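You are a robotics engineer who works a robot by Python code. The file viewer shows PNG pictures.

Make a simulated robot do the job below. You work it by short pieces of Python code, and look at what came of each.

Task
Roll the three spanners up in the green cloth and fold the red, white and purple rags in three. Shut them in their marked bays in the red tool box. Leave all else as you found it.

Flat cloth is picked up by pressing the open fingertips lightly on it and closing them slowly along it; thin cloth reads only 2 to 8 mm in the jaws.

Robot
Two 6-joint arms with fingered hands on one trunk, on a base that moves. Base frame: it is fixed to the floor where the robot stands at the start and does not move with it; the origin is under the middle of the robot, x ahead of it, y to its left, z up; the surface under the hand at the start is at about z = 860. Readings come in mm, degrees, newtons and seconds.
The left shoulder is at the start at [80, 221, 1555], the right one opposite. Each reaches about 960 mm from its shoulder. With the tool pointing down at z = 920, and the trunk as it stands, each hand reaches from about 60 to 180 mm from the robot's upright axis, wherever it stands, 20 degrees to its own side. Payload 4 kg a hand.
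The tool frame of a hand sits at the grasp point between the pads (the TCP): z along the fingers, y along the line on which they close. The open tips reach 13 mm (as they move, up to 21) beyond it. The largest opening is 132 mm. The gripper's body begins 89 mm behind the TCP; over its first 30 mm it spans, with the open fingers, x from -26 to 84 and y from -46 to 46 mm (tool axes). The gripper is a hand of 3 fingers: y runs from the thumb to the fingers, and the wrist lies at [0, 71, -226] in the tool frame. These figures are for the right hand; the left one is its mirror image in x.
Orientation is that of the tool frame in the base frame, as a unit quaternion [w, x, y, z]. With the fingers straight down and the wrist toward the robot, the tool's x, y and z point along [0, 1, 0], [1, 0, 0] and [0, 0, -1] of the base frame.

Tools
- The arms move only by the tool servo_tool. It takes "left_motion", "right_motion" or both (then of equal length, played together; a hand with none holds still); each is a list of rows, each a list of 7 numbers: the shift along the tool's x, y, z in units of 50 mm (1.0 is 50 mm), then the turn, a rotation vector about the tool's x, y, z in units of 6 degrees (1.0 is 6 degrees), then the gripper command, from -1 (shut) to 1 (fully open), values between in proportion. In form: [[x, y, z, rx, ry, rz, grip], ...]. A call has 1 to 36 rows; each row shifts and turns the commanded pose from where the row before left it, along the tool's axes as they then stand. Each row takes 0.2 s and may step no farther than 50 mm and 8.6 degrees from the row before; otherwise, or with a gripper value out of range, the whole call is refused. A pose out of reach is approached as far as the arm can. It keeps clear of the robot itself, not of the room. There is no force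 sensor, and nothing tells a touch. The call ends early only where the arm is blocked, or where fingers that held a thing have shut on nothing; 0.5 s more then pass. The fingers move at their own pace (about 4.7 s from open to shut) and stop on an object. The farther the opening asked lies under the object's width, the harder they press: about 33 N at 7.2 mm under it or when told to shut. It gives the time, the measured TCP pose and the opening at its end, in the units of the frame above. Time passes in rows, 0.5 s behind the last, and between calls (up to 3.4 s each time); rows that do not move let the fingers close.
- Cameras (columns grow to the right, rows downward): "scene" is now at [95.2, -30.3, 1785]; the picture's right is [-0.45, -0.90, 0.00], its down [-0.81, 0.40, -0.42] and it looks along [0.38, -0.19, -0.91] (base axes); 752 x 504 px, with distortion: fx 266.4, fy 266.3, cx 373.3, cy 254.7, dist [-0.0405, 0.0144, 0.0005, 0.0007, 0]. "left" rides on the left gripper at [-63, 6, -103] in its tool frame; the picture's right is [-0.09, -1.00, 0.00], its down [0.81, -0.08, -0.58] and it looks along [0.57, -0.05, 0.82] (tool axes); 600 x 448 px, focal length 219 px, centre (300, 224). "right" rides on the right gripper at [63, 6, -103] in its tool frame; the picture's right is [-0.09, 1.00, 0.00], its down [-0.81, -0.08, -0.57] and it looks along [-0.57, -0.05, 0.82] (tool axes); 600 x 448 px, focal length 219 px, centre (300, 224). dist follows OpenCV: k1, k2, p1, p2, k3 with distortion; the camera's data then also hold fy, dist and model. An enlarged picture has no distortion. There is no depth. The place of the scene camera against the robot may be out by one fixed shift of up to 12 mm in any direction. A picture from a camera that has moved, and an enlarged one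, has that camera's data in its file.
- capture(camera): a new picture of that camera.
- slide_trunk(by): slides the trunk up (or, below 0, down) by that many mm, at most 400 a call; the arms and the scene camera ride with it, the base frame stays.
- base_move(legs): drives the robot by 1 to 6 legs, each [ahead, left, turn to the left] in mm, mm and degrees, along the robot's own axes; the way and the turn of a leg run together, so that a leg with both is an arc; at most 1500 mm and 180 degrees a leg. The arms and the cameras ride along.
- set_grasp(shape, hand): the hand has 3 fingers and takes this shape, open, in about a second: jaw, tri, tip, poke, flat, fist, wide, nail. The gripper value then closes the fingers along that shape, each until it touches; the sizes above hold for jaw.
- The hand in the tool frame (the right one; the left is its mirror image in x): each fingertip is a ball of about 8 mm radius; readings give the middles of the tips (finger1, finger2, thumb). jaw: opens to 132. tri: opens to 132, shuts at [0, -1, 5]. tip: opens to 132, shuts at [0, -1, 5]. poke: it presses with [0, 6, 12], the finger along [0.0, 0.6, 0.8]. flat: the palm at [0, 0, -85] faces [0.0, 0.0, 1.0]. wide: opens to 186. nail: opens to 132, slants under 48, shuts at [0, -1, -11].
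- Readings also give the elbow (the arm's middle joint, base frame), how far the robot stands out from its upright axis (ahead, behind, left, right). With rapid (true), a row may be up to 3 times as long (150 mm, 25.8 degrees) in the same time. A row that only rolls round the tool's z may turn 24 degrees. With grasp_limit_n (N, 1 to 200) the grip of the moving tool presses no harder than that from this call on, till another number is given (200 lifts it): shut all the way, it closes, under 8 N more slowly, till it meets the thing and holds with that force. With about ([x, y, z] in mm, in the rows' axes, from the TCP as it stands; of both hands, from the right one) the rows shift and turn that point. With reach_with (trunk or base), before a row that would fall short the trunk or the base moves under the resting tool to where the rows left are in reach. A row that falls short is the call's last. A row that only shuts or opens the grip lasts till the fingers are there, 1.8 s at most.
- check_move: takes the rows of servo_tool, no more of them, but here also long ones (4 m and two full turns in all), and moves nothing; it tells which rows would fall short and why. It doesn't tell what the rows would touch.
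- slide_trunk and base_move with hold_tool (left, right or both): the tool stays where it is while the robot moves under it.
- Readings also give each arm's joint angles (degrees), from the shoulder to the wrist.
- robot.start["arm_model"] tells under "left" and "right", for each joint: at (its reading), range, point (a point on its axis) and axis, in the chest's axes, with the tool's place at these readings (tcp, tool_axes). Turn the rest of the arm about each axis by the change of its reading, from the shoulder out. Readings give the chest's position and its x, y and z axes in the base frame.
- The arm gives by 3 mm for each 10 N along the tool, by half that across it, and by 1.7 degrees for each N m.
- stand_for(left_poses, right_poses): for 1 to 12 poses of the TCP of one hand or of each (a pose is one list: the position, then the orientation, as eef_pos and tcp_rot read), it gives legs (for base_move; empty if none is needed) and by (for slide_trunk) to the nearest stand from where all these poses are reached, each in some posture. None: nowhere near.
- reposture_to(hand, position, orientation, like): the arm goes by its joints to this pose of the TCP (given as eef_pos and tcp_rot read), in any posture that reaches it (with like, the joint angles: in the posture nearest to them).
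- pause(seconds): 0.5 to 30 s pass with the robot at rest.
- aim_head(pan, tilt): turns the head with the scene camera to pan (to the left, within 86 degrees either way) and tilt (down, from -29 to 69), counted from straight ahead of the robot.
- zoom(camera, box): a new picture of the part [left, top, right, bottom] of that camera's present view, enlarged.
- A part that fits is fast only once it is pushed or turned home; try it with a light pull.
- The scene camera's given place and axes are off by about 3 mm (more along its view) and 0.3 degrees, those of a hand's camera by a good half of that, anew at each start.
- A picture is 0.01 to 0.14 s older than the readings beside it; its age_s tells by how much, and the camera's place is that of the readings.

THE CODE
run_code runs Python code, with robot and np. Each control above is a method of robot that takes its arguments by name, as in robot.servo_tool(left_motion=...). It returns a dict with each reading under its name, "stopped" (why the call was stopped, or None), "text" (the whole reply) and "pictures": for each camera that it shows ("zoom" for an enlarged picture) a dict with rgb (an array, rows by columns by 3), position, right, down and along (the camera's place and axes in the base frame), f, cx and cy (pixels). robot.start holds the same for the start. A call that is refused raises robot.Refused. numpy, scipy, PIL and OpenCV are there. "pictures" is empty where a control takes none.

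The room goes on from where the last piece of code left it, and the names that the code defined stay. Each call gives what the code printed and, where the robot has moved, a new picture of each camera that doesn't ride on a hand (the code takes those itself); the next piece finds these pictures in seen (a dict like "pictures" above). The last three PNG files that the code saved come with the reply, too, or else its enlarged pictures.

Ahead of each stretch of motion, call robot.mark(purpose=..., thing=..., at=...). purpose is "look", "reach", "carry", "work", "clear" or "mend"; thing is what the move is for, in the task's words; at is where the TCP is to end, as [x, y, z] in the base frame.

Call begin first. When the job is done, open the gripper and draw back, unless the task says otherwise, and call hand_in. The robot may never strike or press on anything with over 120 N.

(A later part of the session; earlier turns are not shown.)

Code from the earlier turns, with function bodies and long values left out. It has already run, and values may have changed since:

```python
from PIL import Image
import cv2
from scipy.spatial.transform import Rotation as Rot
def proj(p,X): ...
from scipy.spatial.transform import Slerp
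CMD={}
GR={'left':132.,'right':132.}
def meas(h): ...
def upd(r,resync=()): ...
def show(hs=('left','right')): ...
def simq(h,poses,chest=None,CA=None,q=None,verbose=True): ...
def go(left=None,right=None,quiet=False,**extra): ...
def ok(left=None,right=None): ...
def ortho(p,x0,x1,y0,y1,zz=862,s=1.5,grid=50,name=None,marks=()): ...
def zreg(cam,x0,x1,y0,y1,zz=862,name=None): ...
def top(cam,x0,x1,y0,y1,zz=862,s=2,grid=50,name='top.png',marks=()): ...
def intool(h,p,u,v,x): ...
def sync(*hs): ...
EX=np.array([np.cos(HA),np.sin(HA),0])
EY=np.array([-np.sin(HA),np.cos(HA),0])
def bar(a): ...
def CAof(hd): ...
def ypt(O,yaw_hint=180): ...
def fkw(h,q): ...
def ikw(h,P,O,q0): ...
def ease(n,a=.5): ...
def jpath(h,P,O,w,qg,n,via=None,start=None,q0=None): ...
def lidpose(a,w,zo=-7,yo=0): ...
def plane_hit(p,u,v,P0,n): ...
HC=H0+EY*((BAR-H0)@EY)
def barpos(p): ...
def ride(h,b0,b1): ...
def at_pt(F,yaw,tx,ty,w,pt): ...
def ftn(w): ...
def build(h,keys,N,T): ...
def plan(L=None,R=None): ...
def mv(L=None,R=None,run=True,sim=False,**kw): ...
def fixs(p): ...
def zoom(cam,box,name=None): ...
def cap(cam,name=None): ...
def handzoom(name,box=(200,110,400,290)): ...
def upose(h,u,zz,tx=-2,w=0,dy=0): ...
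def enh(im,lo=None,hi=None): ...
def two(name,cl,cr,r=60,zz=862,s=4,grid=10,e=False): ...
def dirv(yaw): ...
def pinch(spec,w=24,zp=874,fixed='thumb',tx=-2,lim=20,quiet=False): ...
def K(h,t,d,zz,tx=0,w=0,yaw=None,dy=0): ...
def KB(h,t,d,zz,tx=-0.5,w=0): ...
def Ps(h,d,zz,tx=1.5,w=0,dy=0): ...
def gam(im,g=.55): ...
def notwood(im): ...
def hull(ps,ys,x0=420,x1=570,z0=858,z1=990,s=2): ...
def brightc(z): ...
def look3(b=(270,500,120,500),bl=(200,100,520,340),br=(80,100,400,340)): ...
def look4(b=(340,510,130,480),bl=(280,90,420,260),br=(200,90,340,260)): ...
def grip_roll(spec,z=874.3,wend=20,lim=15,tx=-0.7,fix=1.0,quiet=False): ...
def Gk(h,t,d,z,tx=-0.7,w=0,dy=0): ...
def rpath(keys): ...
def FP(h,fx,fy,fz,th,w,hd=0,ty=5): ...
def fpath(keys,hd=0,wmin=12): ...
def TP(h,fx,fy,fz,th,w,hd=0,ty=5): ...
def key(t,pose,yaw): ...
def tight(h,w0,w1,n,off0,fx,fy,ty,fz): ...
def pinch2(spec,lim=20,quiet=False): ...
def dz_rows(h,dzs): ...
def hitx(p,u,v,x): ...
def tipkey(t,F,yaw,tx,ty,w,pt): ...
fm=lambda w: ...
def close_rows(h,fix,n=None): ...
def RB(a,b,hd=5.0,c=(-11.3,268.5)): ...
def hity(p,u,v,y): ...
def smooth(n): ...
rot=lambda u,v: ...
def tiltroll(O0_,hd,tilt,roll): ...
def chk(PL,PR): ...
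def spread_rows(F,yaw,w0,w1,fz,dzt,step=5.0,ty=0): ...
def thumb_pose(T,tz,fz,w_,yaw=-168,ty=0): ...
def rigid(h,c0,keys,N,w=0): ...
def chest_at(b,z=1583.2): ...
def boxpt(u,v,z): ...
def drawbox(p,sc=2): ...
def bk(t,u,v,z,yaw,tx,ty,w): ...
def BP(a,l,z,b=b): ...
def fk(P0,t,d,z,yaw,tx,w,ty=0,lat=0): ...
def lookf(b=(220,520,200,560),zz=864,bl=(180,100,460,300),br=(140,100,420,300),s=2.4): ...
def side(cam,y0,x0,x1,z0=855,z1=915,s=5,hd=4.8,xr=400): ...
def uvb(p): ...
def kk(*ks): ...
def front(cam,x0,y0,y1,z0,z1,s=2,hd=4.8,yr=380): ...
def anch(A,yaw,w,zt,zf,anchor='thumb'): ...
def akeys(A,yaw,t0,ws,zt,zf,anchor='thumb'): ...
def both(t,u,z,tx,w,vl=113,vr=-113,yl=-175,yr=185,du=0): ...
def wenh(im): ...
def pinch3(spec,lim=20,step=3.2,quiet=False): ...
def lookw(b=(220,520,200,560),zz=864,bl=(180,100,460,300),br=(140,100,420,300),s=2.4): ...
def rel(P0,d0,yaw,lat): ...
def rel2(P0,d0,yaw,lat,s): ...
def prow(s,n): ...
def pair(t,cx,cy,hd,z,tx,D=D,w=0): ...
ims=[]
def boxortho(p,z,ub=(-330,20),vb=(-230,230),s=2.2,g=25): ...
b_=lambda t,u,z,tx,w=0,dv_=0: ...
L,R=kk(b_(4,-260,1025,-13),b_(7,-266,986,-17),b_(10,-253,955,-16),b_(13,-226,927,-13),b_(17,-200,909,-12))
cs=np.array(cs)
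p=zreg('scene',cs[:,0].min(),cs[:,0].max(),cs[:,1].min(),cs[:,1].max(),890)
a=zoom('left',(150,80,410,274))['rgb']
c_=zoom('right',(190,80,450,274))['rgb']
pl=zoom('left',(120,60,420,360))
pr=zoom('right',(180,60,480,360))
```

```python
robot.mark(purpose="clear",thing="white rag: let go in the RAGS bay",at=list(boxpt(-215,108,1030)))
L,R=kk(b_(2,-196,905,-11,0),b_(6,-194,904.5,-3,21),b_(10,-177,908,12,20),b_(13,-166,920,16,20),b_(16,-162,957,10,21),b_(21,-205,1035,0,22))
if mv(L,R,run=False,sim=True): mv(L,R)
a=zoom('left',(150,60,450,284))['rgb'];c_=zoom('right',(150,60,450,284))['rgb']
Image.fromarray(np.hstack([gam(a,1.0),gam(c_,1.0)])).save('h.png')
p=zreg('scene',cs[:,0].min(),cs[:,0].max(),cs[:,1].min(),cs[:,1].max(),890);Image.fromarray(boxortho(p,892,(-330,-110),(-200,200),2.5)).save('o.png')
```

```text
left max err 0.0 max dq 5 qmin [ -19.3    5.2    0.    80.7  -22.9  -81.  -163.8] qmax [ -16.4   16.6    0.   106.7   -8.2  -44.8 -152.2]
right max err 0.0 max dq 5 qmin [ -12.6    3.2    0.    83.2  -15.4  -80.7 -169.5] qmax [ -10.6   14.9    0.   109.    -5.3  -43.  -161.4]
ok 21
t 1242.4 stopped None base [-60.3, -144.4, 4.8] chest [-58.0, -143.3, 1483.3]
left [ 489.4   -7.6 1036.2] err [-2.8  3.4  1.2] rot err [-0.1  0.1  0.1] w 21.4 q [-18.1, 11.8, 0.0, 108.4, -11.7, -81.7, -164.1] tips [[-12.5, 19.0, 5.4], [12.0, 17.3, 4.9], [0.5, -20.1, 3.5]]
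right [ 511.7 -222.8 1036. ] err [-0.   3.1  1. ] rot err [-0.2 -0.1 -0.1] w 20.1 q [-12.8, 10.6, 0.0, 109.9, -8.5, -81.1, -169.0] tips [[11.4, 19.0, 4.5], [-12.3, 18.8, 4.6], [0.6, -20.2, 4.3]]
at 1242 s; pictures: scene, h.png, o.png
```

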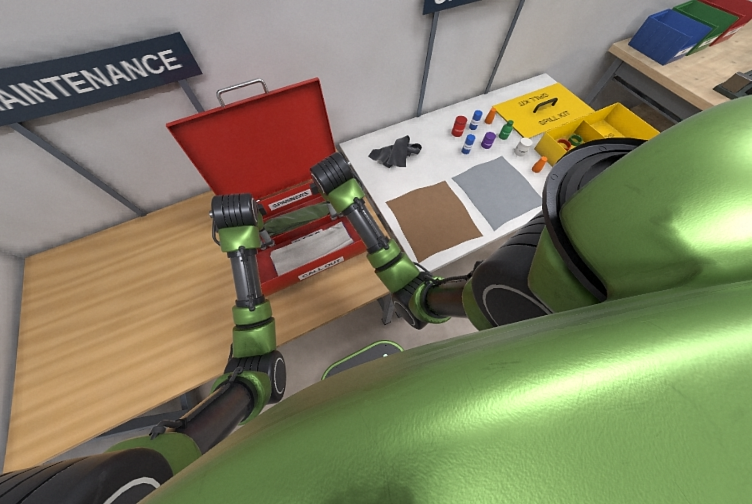

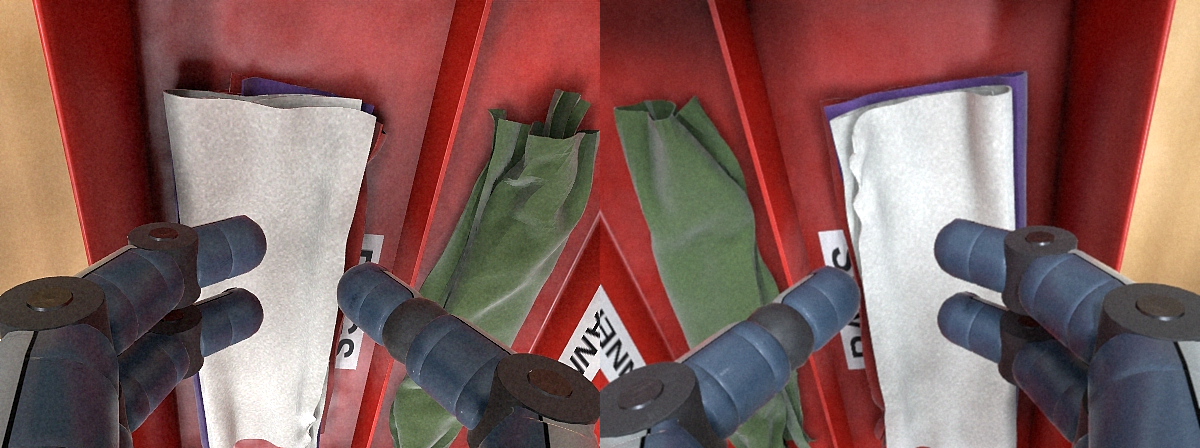

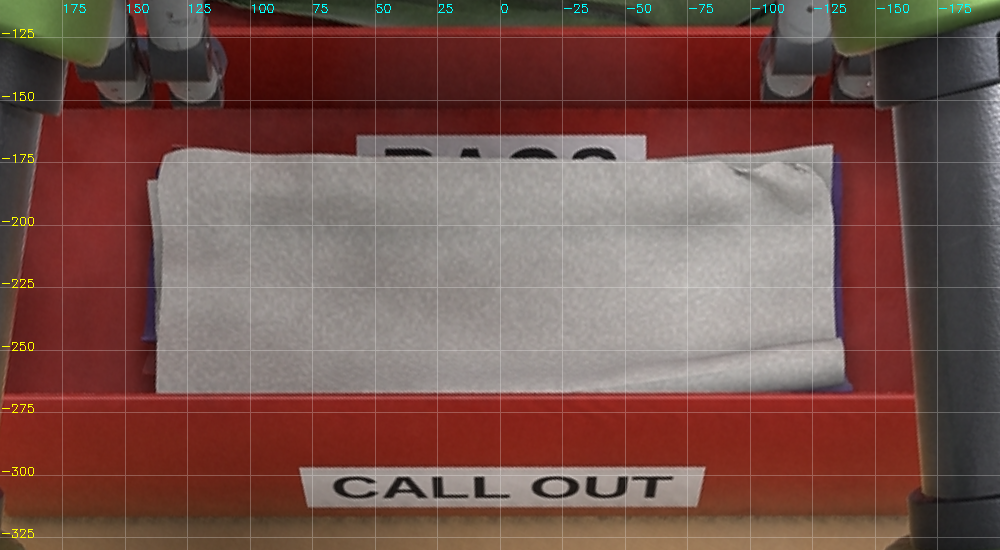

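```python
for a in(0,30,60,90,102,105): 
    P,O,w=lidpose(a,22);print(a,bar(a),P,ypt(O,180))
cs2=np.array([boxpt(u,v,890) for u in(-320,10) for v in(-220,220)])
p=zreg('scene',cs2[:,0].min(),cs2[:,0].max(),cs2[:,1].min(),cs2[:,1].max(),890);Image.fromarray(gam(p['rgb'],.9)).save('o.png')
p=zoom('scene',(190,60,300,134));q=proj(p,np.array([bar(105)+np.r_[EY[:2],0]*v for v in(-40,0,40)]));im=p['rgb'].copy()
for k in q: cv2.circle(im,(int(k[0]),int(k[1])),3,(0,255,0),-1)
Image.fromarray(im).save('b.png')
```

```text
0 [ 370.  -130.5  969. ] [ 373.1 -130.2  962.7] [185.2  26.   -0. ]
30 [ 421.8 -125.8 1135.9] [ 424.4 -125.7 1129.5] [182.9  22.4  -0. ]
60 [ 549.7 -114.1 1254.5] [ 551.8 -114.4 1247.9] [176.1  18.    0.6]
90 [ 719.5  -98.7 1293. ] [ 721.   -99.1 1286.1] [175.   12.    2.4]
102 [ 789.1  -92.4 1282.8] [ 790.3  -92.8 1275.9] [175.    9.6   3. ]
105 [ 806.1  -90.8 1278. ] [ 807.1  -91.3 1271.1] [175.   9.   3.]
at 1242 s; pictures: o.png, b.png
```

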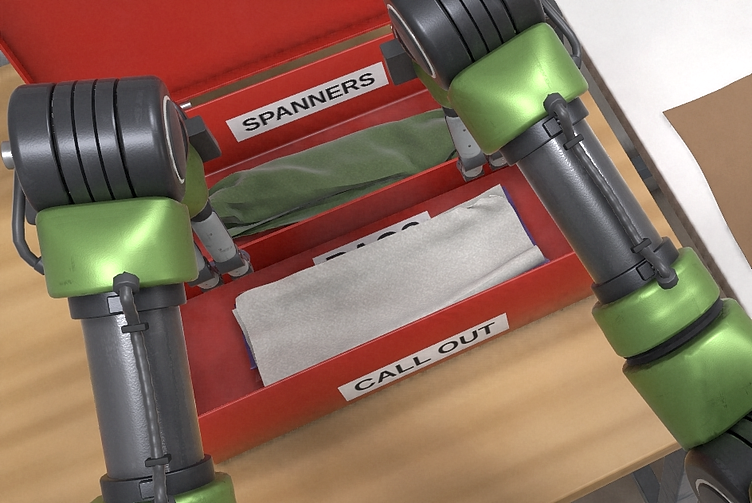

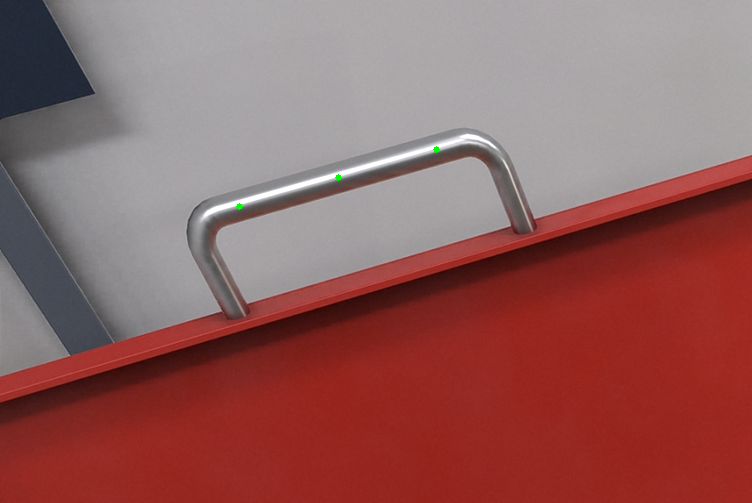

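```python
def lin(a,b,n):
    s=Slerp([0,1],Rot.from_matrix([a[1],b[1]]));return [(a[0]+(b[0]-a[0])*t,s(t).as_matrix(),a[2]+(b[2]-a[2])*t) for t in np.arange(1,n+1)/n]
from scipy.spatial.transform import Slerp
arc=[lidpose(a,0) for a in np.arange(105,-1,-5.)]
for b,z in(((-60.3,-144.4,4.8),1483),((-60.3,-144.4,4.8),1583),((1.6,2.1,.1),1583),((0,-60,4.8),1583),((0,-20,4.8),1583),((-10,-140,4.8),1583)):
    c,CA=chest_at(b,z);top=lidpose(105,22);top=(top[0]+[0,0,50],top[1],22)
    st=(CMD['right'][0]+[b[0]+60.3,b[1]+144.4,z-1483],CMD['right'][1],22)
    print(b,z);q=simq('right',[st]*3+lin(st,top,15),c,CA,verbose=False);simq('right',[lidpose(105,0)]+arc,c,CA,q=q,verbose=False)
print([ (j['range']) for j in robot.start['arm_model']['right']['joints']] if 'joints' in robot.start['arm_model']['right'] else robot.start['arm_model']['right'])
```

```text
(-60.3, -144.4, 4.8) 1483
right max err 7.1 max dq 20 qmin [ -18.5   11.3    0.    12.1  -27.3  -84.7 -169.1] qmax [ -12.6   87.7    0.   108.3   -8.   -57.  -146.9]
right max err 238.2 max dq 11 qmin [ -61.7   40.9    0.     1.   -88.9  -94.2 -144.7] qmax [-18.5  91.4   0.   12.1 -28.6 -52.9 -63.8]
(-60.3, -144.4, 4.8) 1583
right max err 7.4 max dq 18 qmin [ -18.5   11.3    0.    12.1  -30.1  -81.1 -169.1] qmax [ -12.6   79.8    0.   108.3   -8.   -50.  -142.2]
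right max err 207.3 max dq 11 qmin [ -61.2   31.8    0.     1.   -97.1  -87.6 -139.2] qmax [-18.4  82.7   0.   12.1 -32.  -45.2 -46.2]
(1.6, 2.1, 0.1) 1583
right max err 0.0 max dq 5 qmin [ -17.5   14.     0.    64.9  -16.6  -80.9 -168.8] qmax [ -13.3   54.4    0.   104.6   -8.1  -73.1 -164.7]
right max err 0.0 max dq 11 qmin [ -29.6  -33.7    0.    62.8  -60.7  -84.1 -166.2] qmax [ -13.3   51.     0.   136.5  -17.2  -25.7 -111.3]
(0, -60, 4.8) 1583
right max err 0.0 max dq 5 qmin [ -13.8   11.3    0.    65.1  -20.3  -82.4 -169.1] qmax [ -12.6   54.3    0.   108.3   -8.   -74.6 -160.3]
right max err 0.0 max dq 11 qmin [ -43.5  -30.4    0.    63.   -66.6  -85.8 -161.5] qmax [-13.8  50.9   0.  134.8 -21.  -42.8 -99.5]
(0, -20, 4.8) 1583
right max err 0.0 max dq 4 qmin [ -12.6   11.3    0.    69.1  -17.7  -82.4 -169.1] qmax [ -10.3   52.4    0.   108.3   -8.   -75.6 -163.9]
right max err 0.0 max dq 10 qmin [ -33.1  -34.6    0.    67.1  -65.9  -85.4 -164.9] qmax [ -10.3   48.8    0.   137.6  -18.2  -32.7 -103.2]
(-10, -140, 4.8) 1583
right max err 0.0 max dq 8 qmin [ -19.9   11.3    0.    48.9  -25.7  -81.9 -169.1] qmax [ -12.6   62.2    0.   108.3   -8.   -69.2 -151.5]
right max err 0.0 max dq 14 qmin [ -54.3  -19.8    0.    46.   -65.5  -85.3 -154.4] qmax [-19.9  59.5   0.  126.  -26.6 -54.  -98.4]
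{'at': [17.78, 37.25, 0.0, 40.61, -12.55, -115.81, -19.33], 'range': [[-107.0, 107.0], [-66.0, 124.0], [0.0, 0.0], [2.0, 147.0], [-164.0, 164.0], [-113.0, 113.0], [-172.0, 172.0]], 'point': [[74.2, -220.0, 104.1], [74.6, -220.0, 0.5], [139.7, -240.9, -88.8], [320.4, -298.7, -274.1], [414.9, -329.0, -333.9], [631.6, -398.4, -382.0], [586.9, -398.4, -435.9]], 'axis': [[0.0035, -0.0005, -1.0], [-0.3053, -0.9523, -0.0006], [0.0, 0.0, 0.0], [-0.3053, -0.9523, -0.0006], [0.9317, -0.2986, -0.207], [-0.2552, -0.9434, 0.212], [-0.6384, -0.0002, -0.7697]], 'slides': [False, False, False, False, False, False, False], 'tcp': [562.2, -398.5, -608.1], 'tool_axes': [[0.0005, 1.0, -0.0007], [1.0, -0.0005, 0.0057], [0.0057, -0.0007, -1.0]]}
at 1242 s; pictures: none, as the robot has not moved
```

```python
robot.mark(purpose="reach",thing="tool box lid handle",at=[807,-91,1271])
r=robot.slide_trunk(by=100);upd(r);print(r['stopped'])
r=robot.base_move(legs=[[66,144,-4.7]]);upd(r);print(r['stopped']);sync('left','right');show(('left','right'))
p=zoom('scene',(230,60,380,160));q=proj(p,np.array([bar(105)+np.r_[EY[:2],0]*v for v in(-40,0,40)]));im=p['rgb'].copy()
for k in q: cv2.circle(im,(int(k[0]),int(k[1])),3,(0,255,0),-1)
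Image.fromarray(im).save('b.png')
```

```text
None
None
t 1246.1 stopped None base [0.4, 0.7, 0.3] chest [3.5, 4.8, 1583.4]
left [ 559.8   94.7 1135.6] err [0. 0. 0.] rot err [0. 0. 0.] w 21.4 q [-18.1, 11.8, 0.0, 108.4, -11.7, -81.7, -164.1] tips [[-12.5, 19.0, 5.4], [12.0, 17.3, 4.9], [0.5, -20.1, 3.5]]
right [ 564.8 -121.4 1135.7] err [0. 0. 0.] rot err [0. 0. 0.] w 20.1 q [-12.8, 10.7, 0.0, 109.8, -8.5, -81.1, -169.0] tips [[11.4, 19.0, 4.5], [-12.3, 18.8, 4.6], [0.6, -20.2, 4.3]]
at 1246 s; pictures: scene, b.png
```

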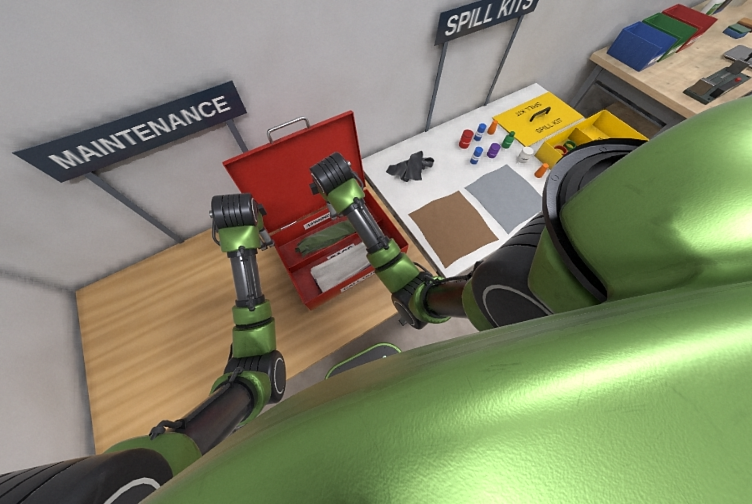

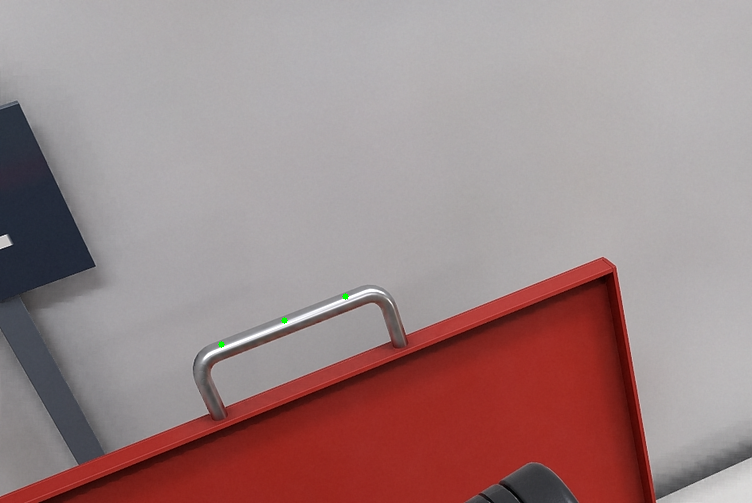

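```python
robot.mark(purpose="reach",thing="tool box lid handle",at=[805,-91,1308])
P,O,w=lidpose(104.5,26,-8);print(P)
Pu=P-O[:,2]*36
R=[(5,615,-113,1240,181,3,1,24),(9,715,-101,1318,177,7,2,26),(12,778,-94,1320,175,9,3,26),(14,*Pu,175,9,3,26)]
L=[(14,390,270,1110,-180,0,0,26)]
if mv(L,R,run=False,sim=True): mv(L,R)
p=cap('right');q=proj(p,np.array([bar(105)+np.r_[EY[:2],0]*v for v in(-40,-20,0,20,40)]));im=cv2.resize(p['rgb'],None,fx=2,fy=2)
for k in q: cv2.circle(im,(int(k[0]*2+1),int(k[1]*2+1)),3,(0,255,0),-1)
Image.fromarray(im).save('h.png')
```

```text
[ 804.5  -91.6 1271. ]
left max err 39.2 max dq 3 qmin [ -16.8  -19.2    0.   110.   -10.8  -81.9 -173. ] qmax [  -0.4   10.1    0.   134.8   -5.2  -74.5 -165.2]
right max err 0.0 max dq 6 qmin [ -13.    12.9    0.    68.2  -16.5  -91.3 -171.8] qmax [ -12.6   51.6    0.   110.8   -8.2  -73.4 -164.8]
left hand would fall short: row 8, 9, 10, 11, 12, 13, 14 (row 8: joint 6 at its end (1 is at the shoulder); short by 19.0 mm and 0.0 degrees; another posture of the arm reaches the last pose; with reach_with the robot looks for a place from which the rows are in reach)
left fingertips at the last pose, as now bent (base frame): [[370.0, 280.0, 1106.0], [371.0, 256.0, 1106.0], [409.0, 268.0, 1107.0]]
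right fingertips at the last pose, as now bent (base frame): [[778.0, -102.0, 1301.0], [780.0, -78.0, 1300.0], [817.0, -94.0, 1307.0]]
NOT RUN
at 1246 s; pictures: scene, h.png
```

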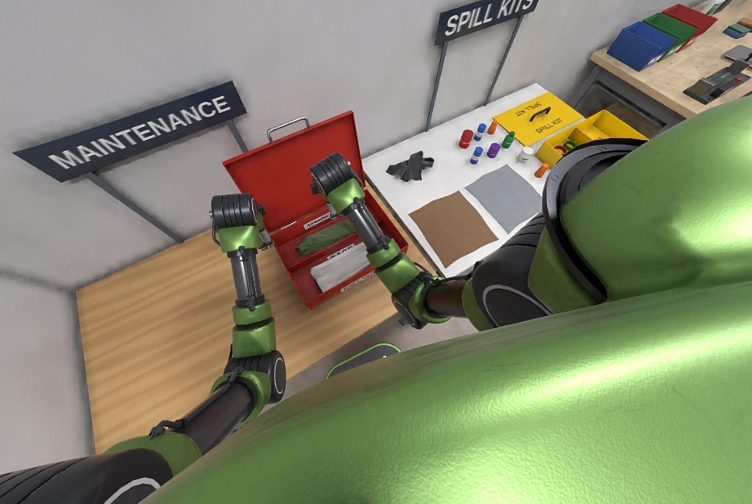

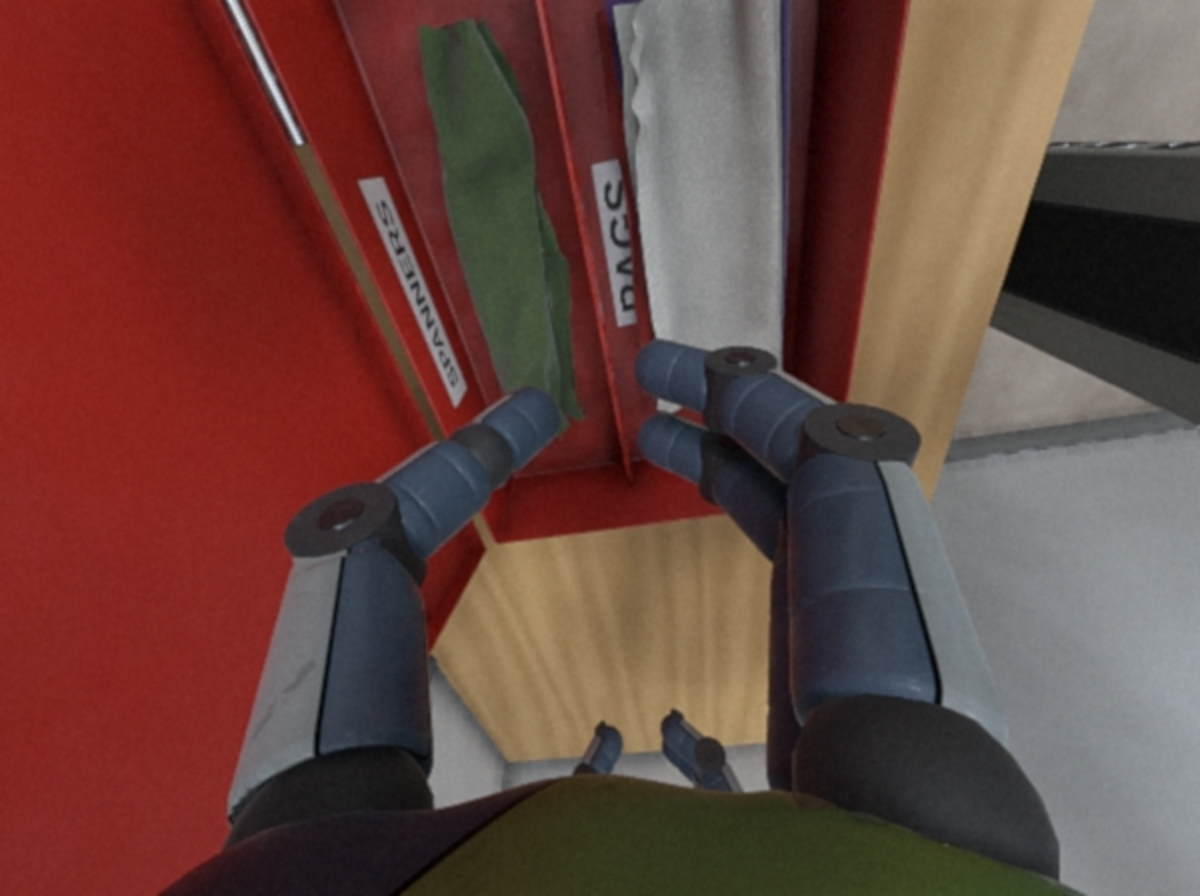

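```python
R=[(5,615,-113,1240,177,3,1,24),(9,715,-101,1318,175,7,2,26),(12,778,-94,1320,175,9,3,26),(14,*Pu,175,9,3,26)]
L=[(14,400,250,1110,-160,0,0,26)]
if mv(L,R,run=False,sim=True): mv(L,R)
p=cap('right');q=proj(p,np.array([bar(105)+np.r_[EY[:2],0]*v for v in(-40,-20,0,20,40)]));im=cv2.resize(p['rgb'],None,fx=2,fy=2)
for k in q: cv2.circle(im,(int(k[0]*2+1),int(k[1]*2+1)),3,(0,255,0),-1)
Image.fromarray(im).save('h.png')
```

```text
left max err 0.0 max dq 2 qmin [ -17.2  -15.6    0.   109.7  -13.9  -82.9 -163.6] qmax [  -0.5   10.4    0.   133.   -11.9  -79.4 -161.2]
right max err 0.0 max dq 5 qmin [ -13.4   13.     0.    68.2  -16.5  -91.8 -168.8] qmax [ -12.8   51.6    0.   110.7   -9.   -73.4 -164.8]
ok 14
t 1250.1 stopped None base [0.2, 0.5, 0.3] chest [1.7, 2.8, 1583.5]
left [ 398.1  248.7 1111.1] err [-1.9 -1.3  1.1] rot err [-0.  -0.3  0.1] w 26.7 q [-0.3, -16.4, 0.0, 133.9, -13.0, -79.2, -161.9] tips [[-12.1, 21.1, 4.7], [12.4, 20.8, 5.4], [-0.2, -22.2, 3.2]]
right [ 797.2  -91.5 1307.4] err [-1.8 -2.3  0.9] rot err [-0.1 -0.1 -0. ] w 23.6 q [-13.2, 50.9, 0.0, 70.1, -16.7, -74.4, -165.0] tips [[12.0, 21.0, 5.4], [-12.3, 20.7, 5.5], [-0.2, -22.3, 5.0]]
at 1250 s; pictures: scene, h.png
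```

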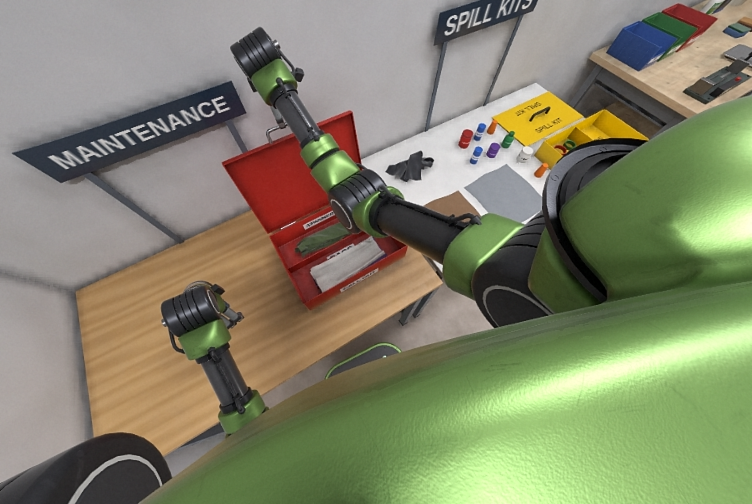

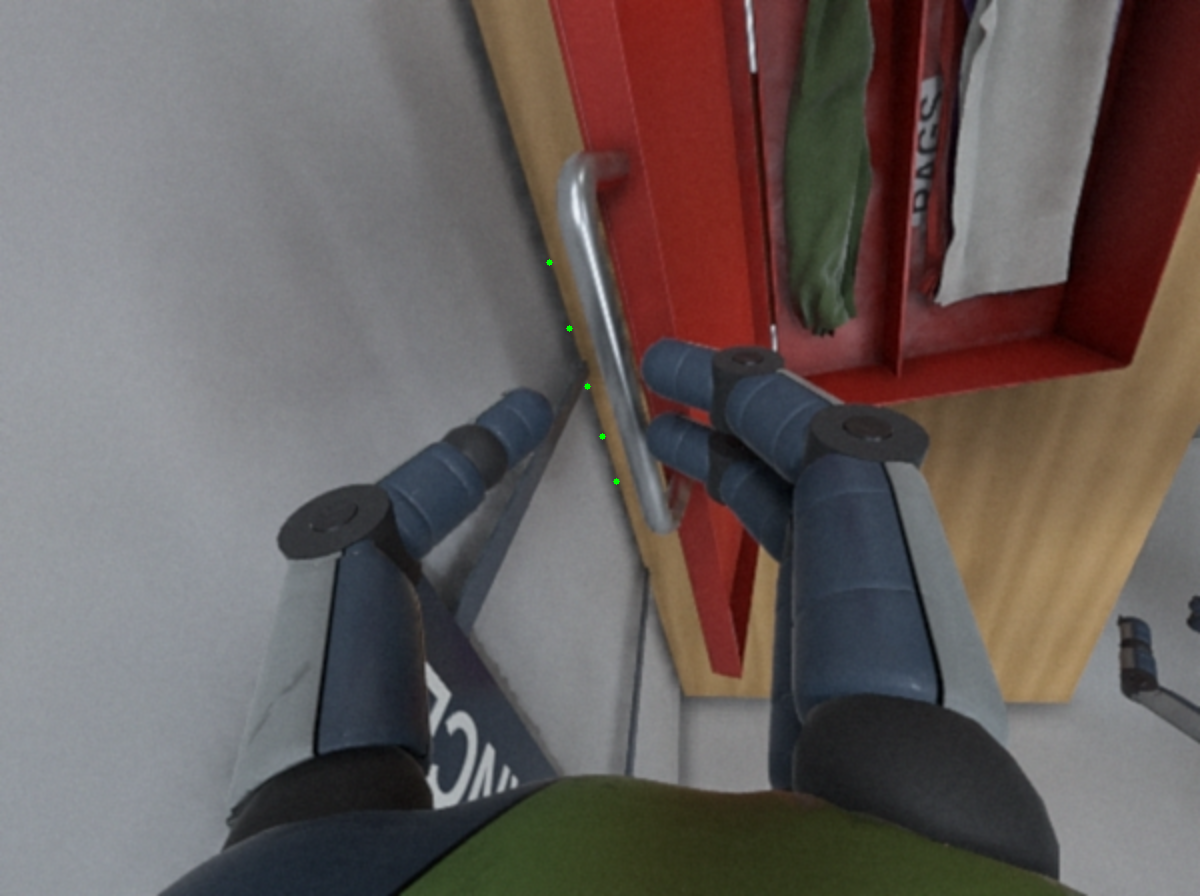

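```python
p=zoom('right',(230,60,410,280));im=p['rgb'].copy()
for a,c in((102,(255,255,0)),(103,(0,255,255)),(104,(0,255,0))):
    q=proj(p,np.array([bar(a)+np.r_[EY[:2],0]*v for v in(-55,-40,-20,0,20,40,55)]))
    for k in q: cv2.circle(im,(int(k[0]),int(k[1])),2,c,-1)
Image.fromarray(im).save('h.png')
print(bar(103),lidpose(103,22,-8,0)[0],meas('right')[0],CMD['right'][0])
```

```text
[ 794.8  -91.8 1281.3] [ 796.1  -92.4 1273.4] [ 797.2  -91.5 1307.4] [ 799.   -89.2 1306.5]
at 1250 s; pictures: h.png
```

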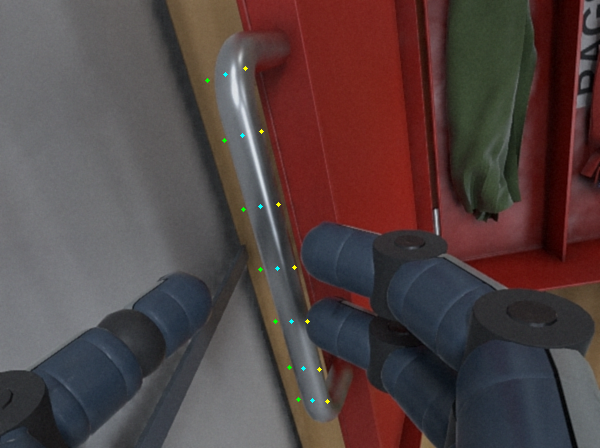

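```python
sync('right');GR['right']=26
P,O,w=lidpose(103,26,-8)
robot.mark(purpose="reach",thing="tool box lid handle",at=list(P))
R=[(2,*(P-O[:,2]*20),175,9.3,3,26),(5,*P,175,9.4,3,26)]
if mv(None,R,run=False,sim=True):
    ps=plan(None,R)['right'];go(None,list(ps)+[(P,O,w_) for w_ in(21,16,11,6,0,0,0)],grasp_limit_n=25)
p=zoom('right',(200,100,400,280));Image.fromarray(p['rgb']).save('h.png')
```

```text
right max err 0.0 max dq 1 qmin [ -13.2   48.8    0.    67.7  -16.9  -73.1 -164.7] qmax [ -13.    50.5    0.    69.4  -16.7  -69.8 -163.8]
ok 5
t 1254.3 stopped None base [0.3, 0.5, 0.3] chest [2.0, 2.7, 1583.5]
right [ 795.9  -92.2 1274.4] err [-0.2  0.2  1. ] rot err [-0.1  0.3 -0.1] w 0.0 q [-13.2, 48.4, 0.0, 69.2, -17.0, -71.1, -164.0] tips [[12.1, 1.9, 3.2], [-11.4, 1.4, 2.6], [0.5, -2.8, 1.7]]
at 1254 s; pictures: scene, h.png
```

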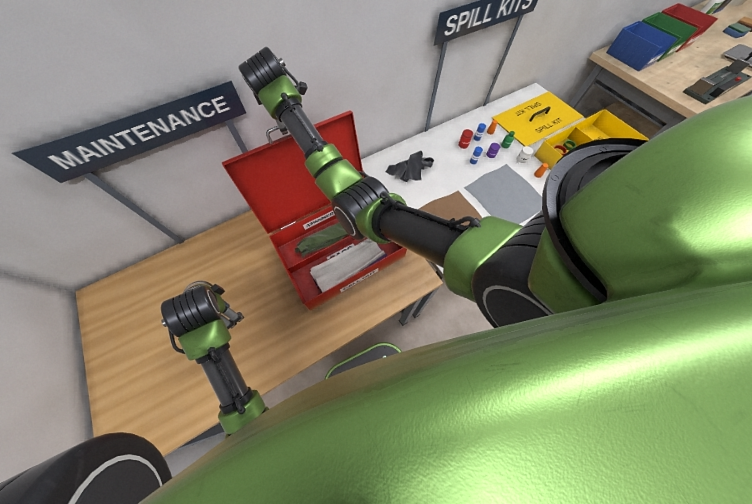

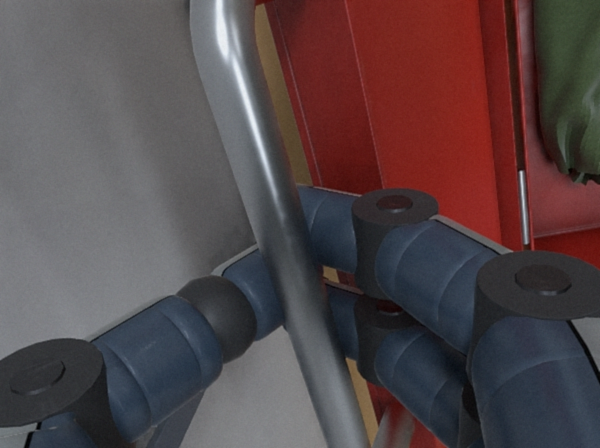

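```python
robot.mark(purpose="work",thing="tool box lid: shut it",at=list(lidpose(0,0,-8)[0]))
s=np.linspace(0,1,31)[1:];sm=np.interp(s,[0,.07,.15,.85,.93,1],[0,.03,.10,.90,.97,1])
arc=[lidpose(103-91*k,0,-8) for k in sm]
simq('right',arc,verbose=False)
if ok(None,arc): go(None,arc)
p=cap('right');Image.fromarray(p['rgb']).save('h.png')
p=zoom('scene',(230,160,450,330));Image.fromarray(p['rgb']).save('o.png')
```

```text
right max err 0.0 max dq 6 qmin [ -26.6  -33.6    0.    70.5  -39.4  -84.  -166.4] qmax [ -13.1   47.5    0.   136.5  -17.   -32.7 -135.3]
t 1261.0 stopped None base [0.3, 0.5, 0.3] chest [1.4, 1.7, 1583.4]
right [ 385.8 -128.7 1034.9] err [2.3 0.6 3.3] rot err [ 0.1  0.3 -0. ] w 0.0 q [-27.3, -33.6, 0.0, 123.6, -39.4, -33.9, -135.2] tips [[11.5, 1.4, 2.9], [-11.6, 0.8, 3.0], [-0.4, -2.0, 1.3]]
at 1261 s; pictures: scene, h.png, o.png
```

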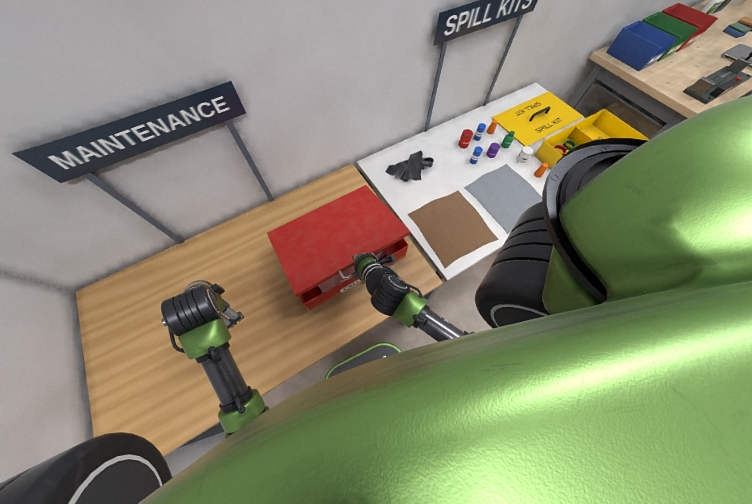

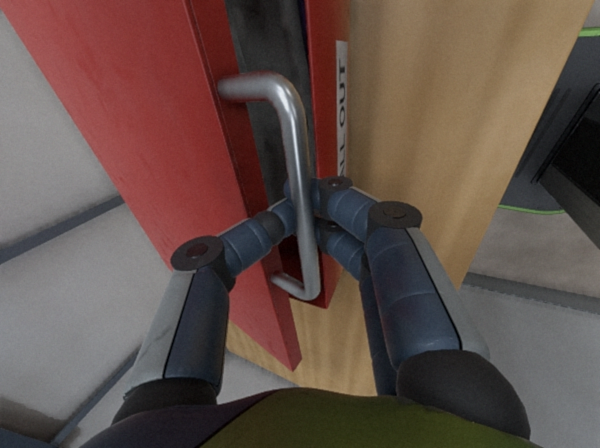

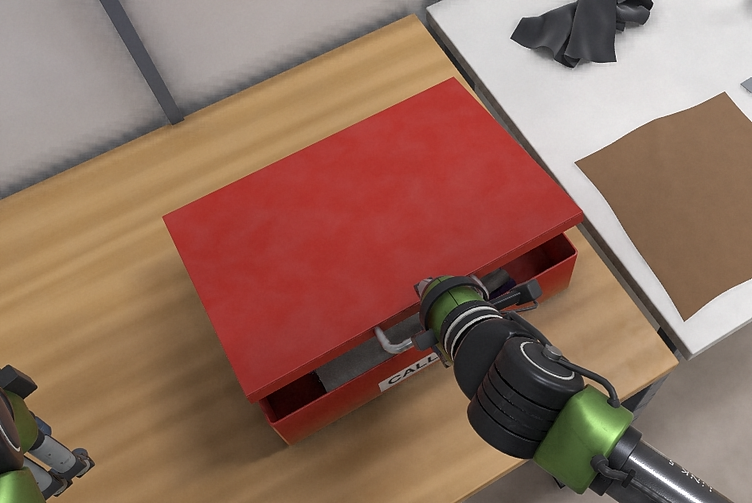

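```python
sync('right')
arc=[lidpose(a,0,zo,yo) for a,zo,yo in((11.3,-8,0),(9.5,-8,0),(7.3,-8,0),(5.2,-8,0),(3.4,-8.5,0),(2,-9,-.5),(1,-10,-1),(.3,-11,-1.5),(0,-12,-2),(0,-12,-2))]
if ok(None,arc): go(None,arc)
p=zoom('right',(170,30,430,330));Image.fromarray(p['rgb']).save('h.png')
p=zoom('scene',(230,160,450,330));Image.fromarray(p['rgb']).save('o.png')
```

```text
t 1263.1 stopped None base [0.3, 0.5, 0.3] chest [0.8, 1.9, 1583.5]
right [ 373.8 -129.2  958.9] err [0.4 1.  1.6] rot err [ 0.1 -0.3  0.1] w 0.0 q [-29.3, -33.2, 0.0, 109.3, -63.5, -24.9, -108.5] tips [[11.8, -0.2, 2.5], [-11.6, 0.8, 3.0], [-0.4, -2.0, 1.3]]
at 1263 s; pictures: scene, h.png, o.png
```

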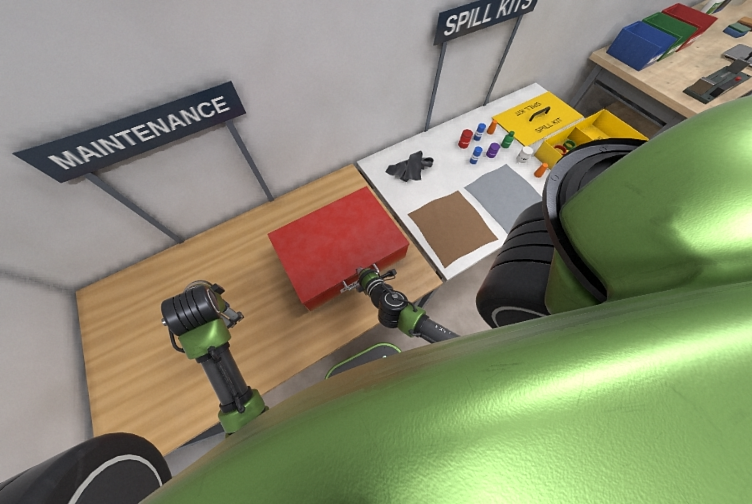

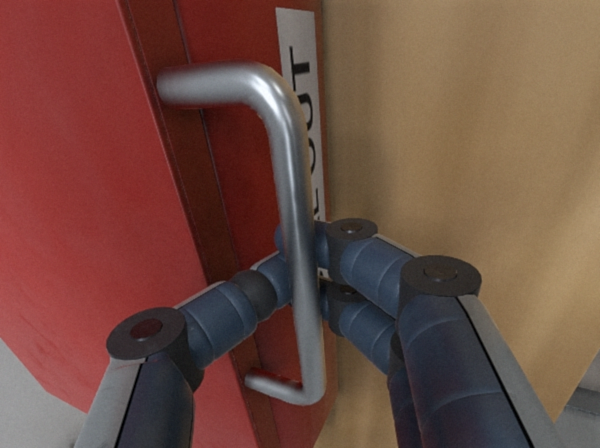

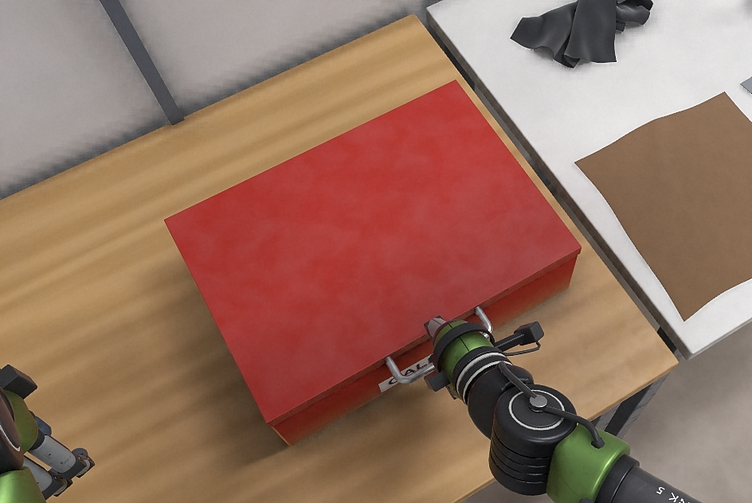

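```python
robot.mark(purpose="clear",thing="tool box lid handle",at=[350,-200,1110])
sync('right')
op=[lidpose(0,w_,zo,yo) for w_,zo,yo in((5,-12,-2),(10,-11,-2.5),(15,-10,-3),(20,-9,-3),(21,-8,-3),(21,-8,-3),(21,-1,-2.5),(21,10,-2),(21,25,-2))]
P,O,_=op[-1]
save=CMD['right'],GR['right'];CMD['right']=(P,O);GR['right']=21
R=[(3,P[0]-14,P[1]-6,P[2]+42,183,21,0,35),(20,360,-190,1110,165,0,0,125)]
L=[(20,400,250,1110,-160,0,0,125)]
sync('left');GR['left']=26
ps=plan(L,R);CMD['right'],GR['right']=save
PR=op+list(ps['right']);PL=[(CMD['left'][0],CMD['left'][1],26)]*len(op)+list(ps['left'])
simq('right',PR,verbose=False)
if ok(PL,PR): go(PL,PR)
p=zoom('scene',(230,160,450,330));Image.fromarray(p['rgb']).save('o.png')
Image.fromarray(np.hstack([cap('left')['rgb'],cap('right')['rgb']])).save('h.png')
```

```text
right max err 0.0 max dq 6 qmin [ -31.4  -38.     0.   108.8  -61.6  -79.4 -155.3] qmax [ -11.8  -22.     0.   138.6  -17.3  -24.3 -110.6]
t 1269.9 stopped None base [0.2, 0.5, 0.3] chest [-0.9, 2.1, 1583.6]
left [ 399.6  250.8 1110.9] err [-0.4  0.8  0.9] rot err [ 0.  -0.2 -0.4] w 124.6 q [0.5, -15.9, 0.0, 133.4, -12.3, -79.1, -163.0] tips [[-12.1, 71.0, 4.6], [12.0, 70.1, 5.1], [-0.1, -72.6, 4.0]]
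right [ 357.4 -190.7 1106.4] err [-2.6 -0.7 -3.6] rot err [-0.1  0.2 -0.1] w 124.2 q [-12.2, -23.0, 0.0, 137.8, -17.8, -78.8, -154.6] tips [[12.1, 71.5, 5.0], [-11.9, 69.9, 4.7], [0.1, -69.9, 3.8]]
at 1270 s; pictures: scene, o.png, h.png
```

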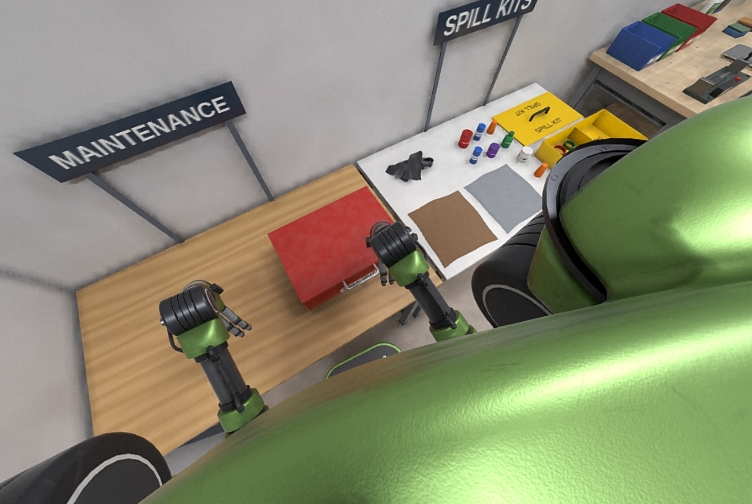

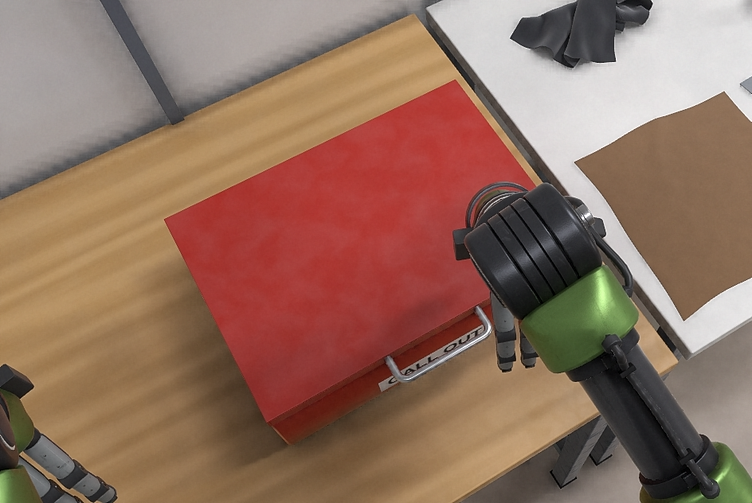

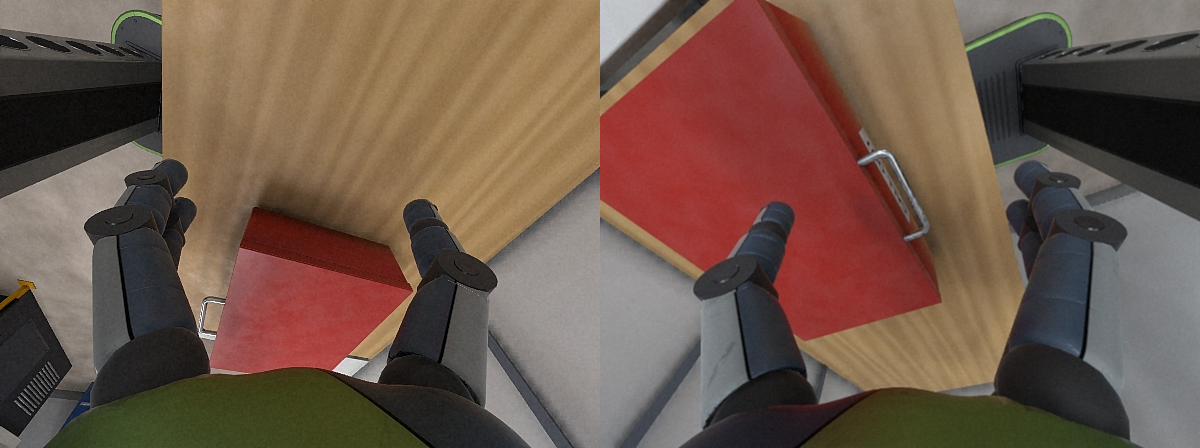

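```python
s0=robot.start['pictures']['scene'];s1=cap('scene')
print(s0['position'],s1['position'])
cr=lambda p:cv2.resize(p['rgb'][60:340,230:640],None,fx=2,fy=2,interpolation=cv2.INTER_CUBIC)
Image.fromarray(np.vstack([cr(s0),cr(s1)])).save('cmp.png')
Image.fromarray(np.hstack([gam(zoom('left',(220,190,430,346))['rgb'],.6),gam(zoom('right',(210,90,390,290))['rgb'],.7)])).save('h.png')
```

```text
[  95.2  -30.3 1785. ] [  84.   -27.7 1813.8]
at 1270 s; pictures: cmp.png, h.png
```

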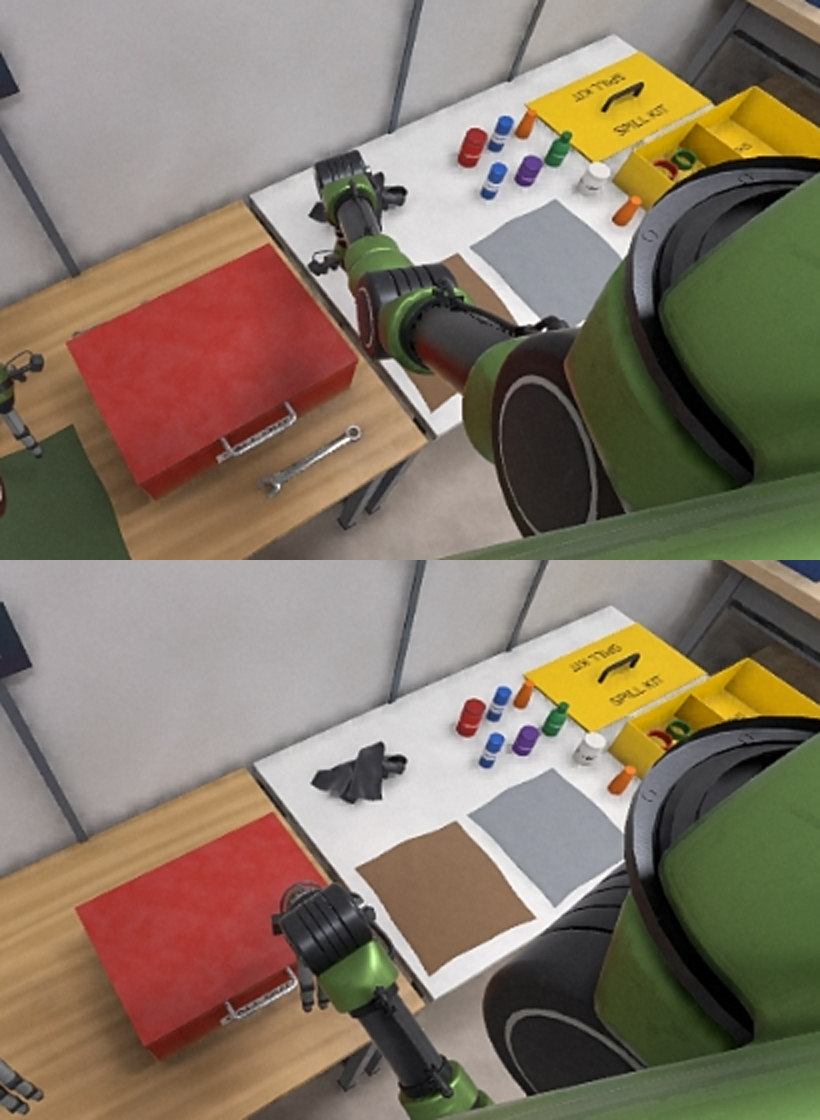

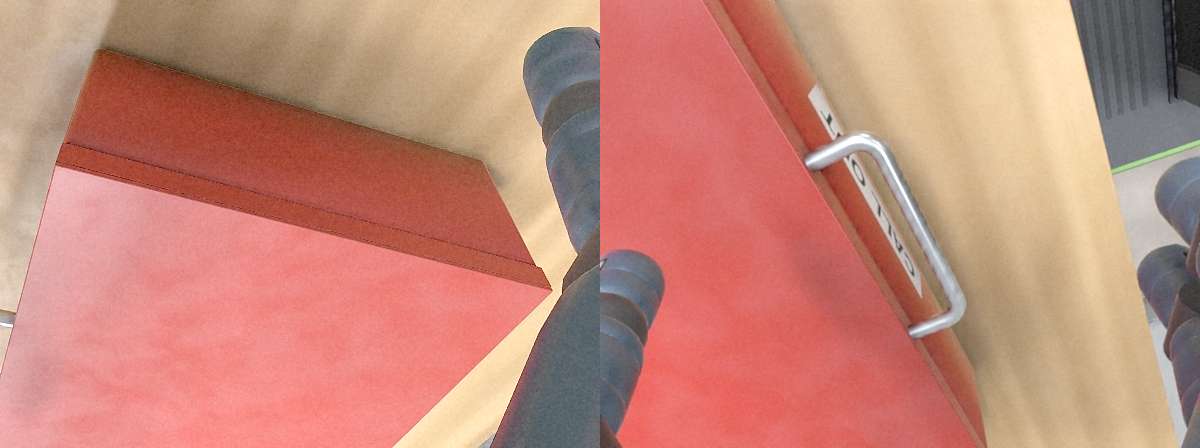

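Request:
hand_in()

```text
Handed in.
```

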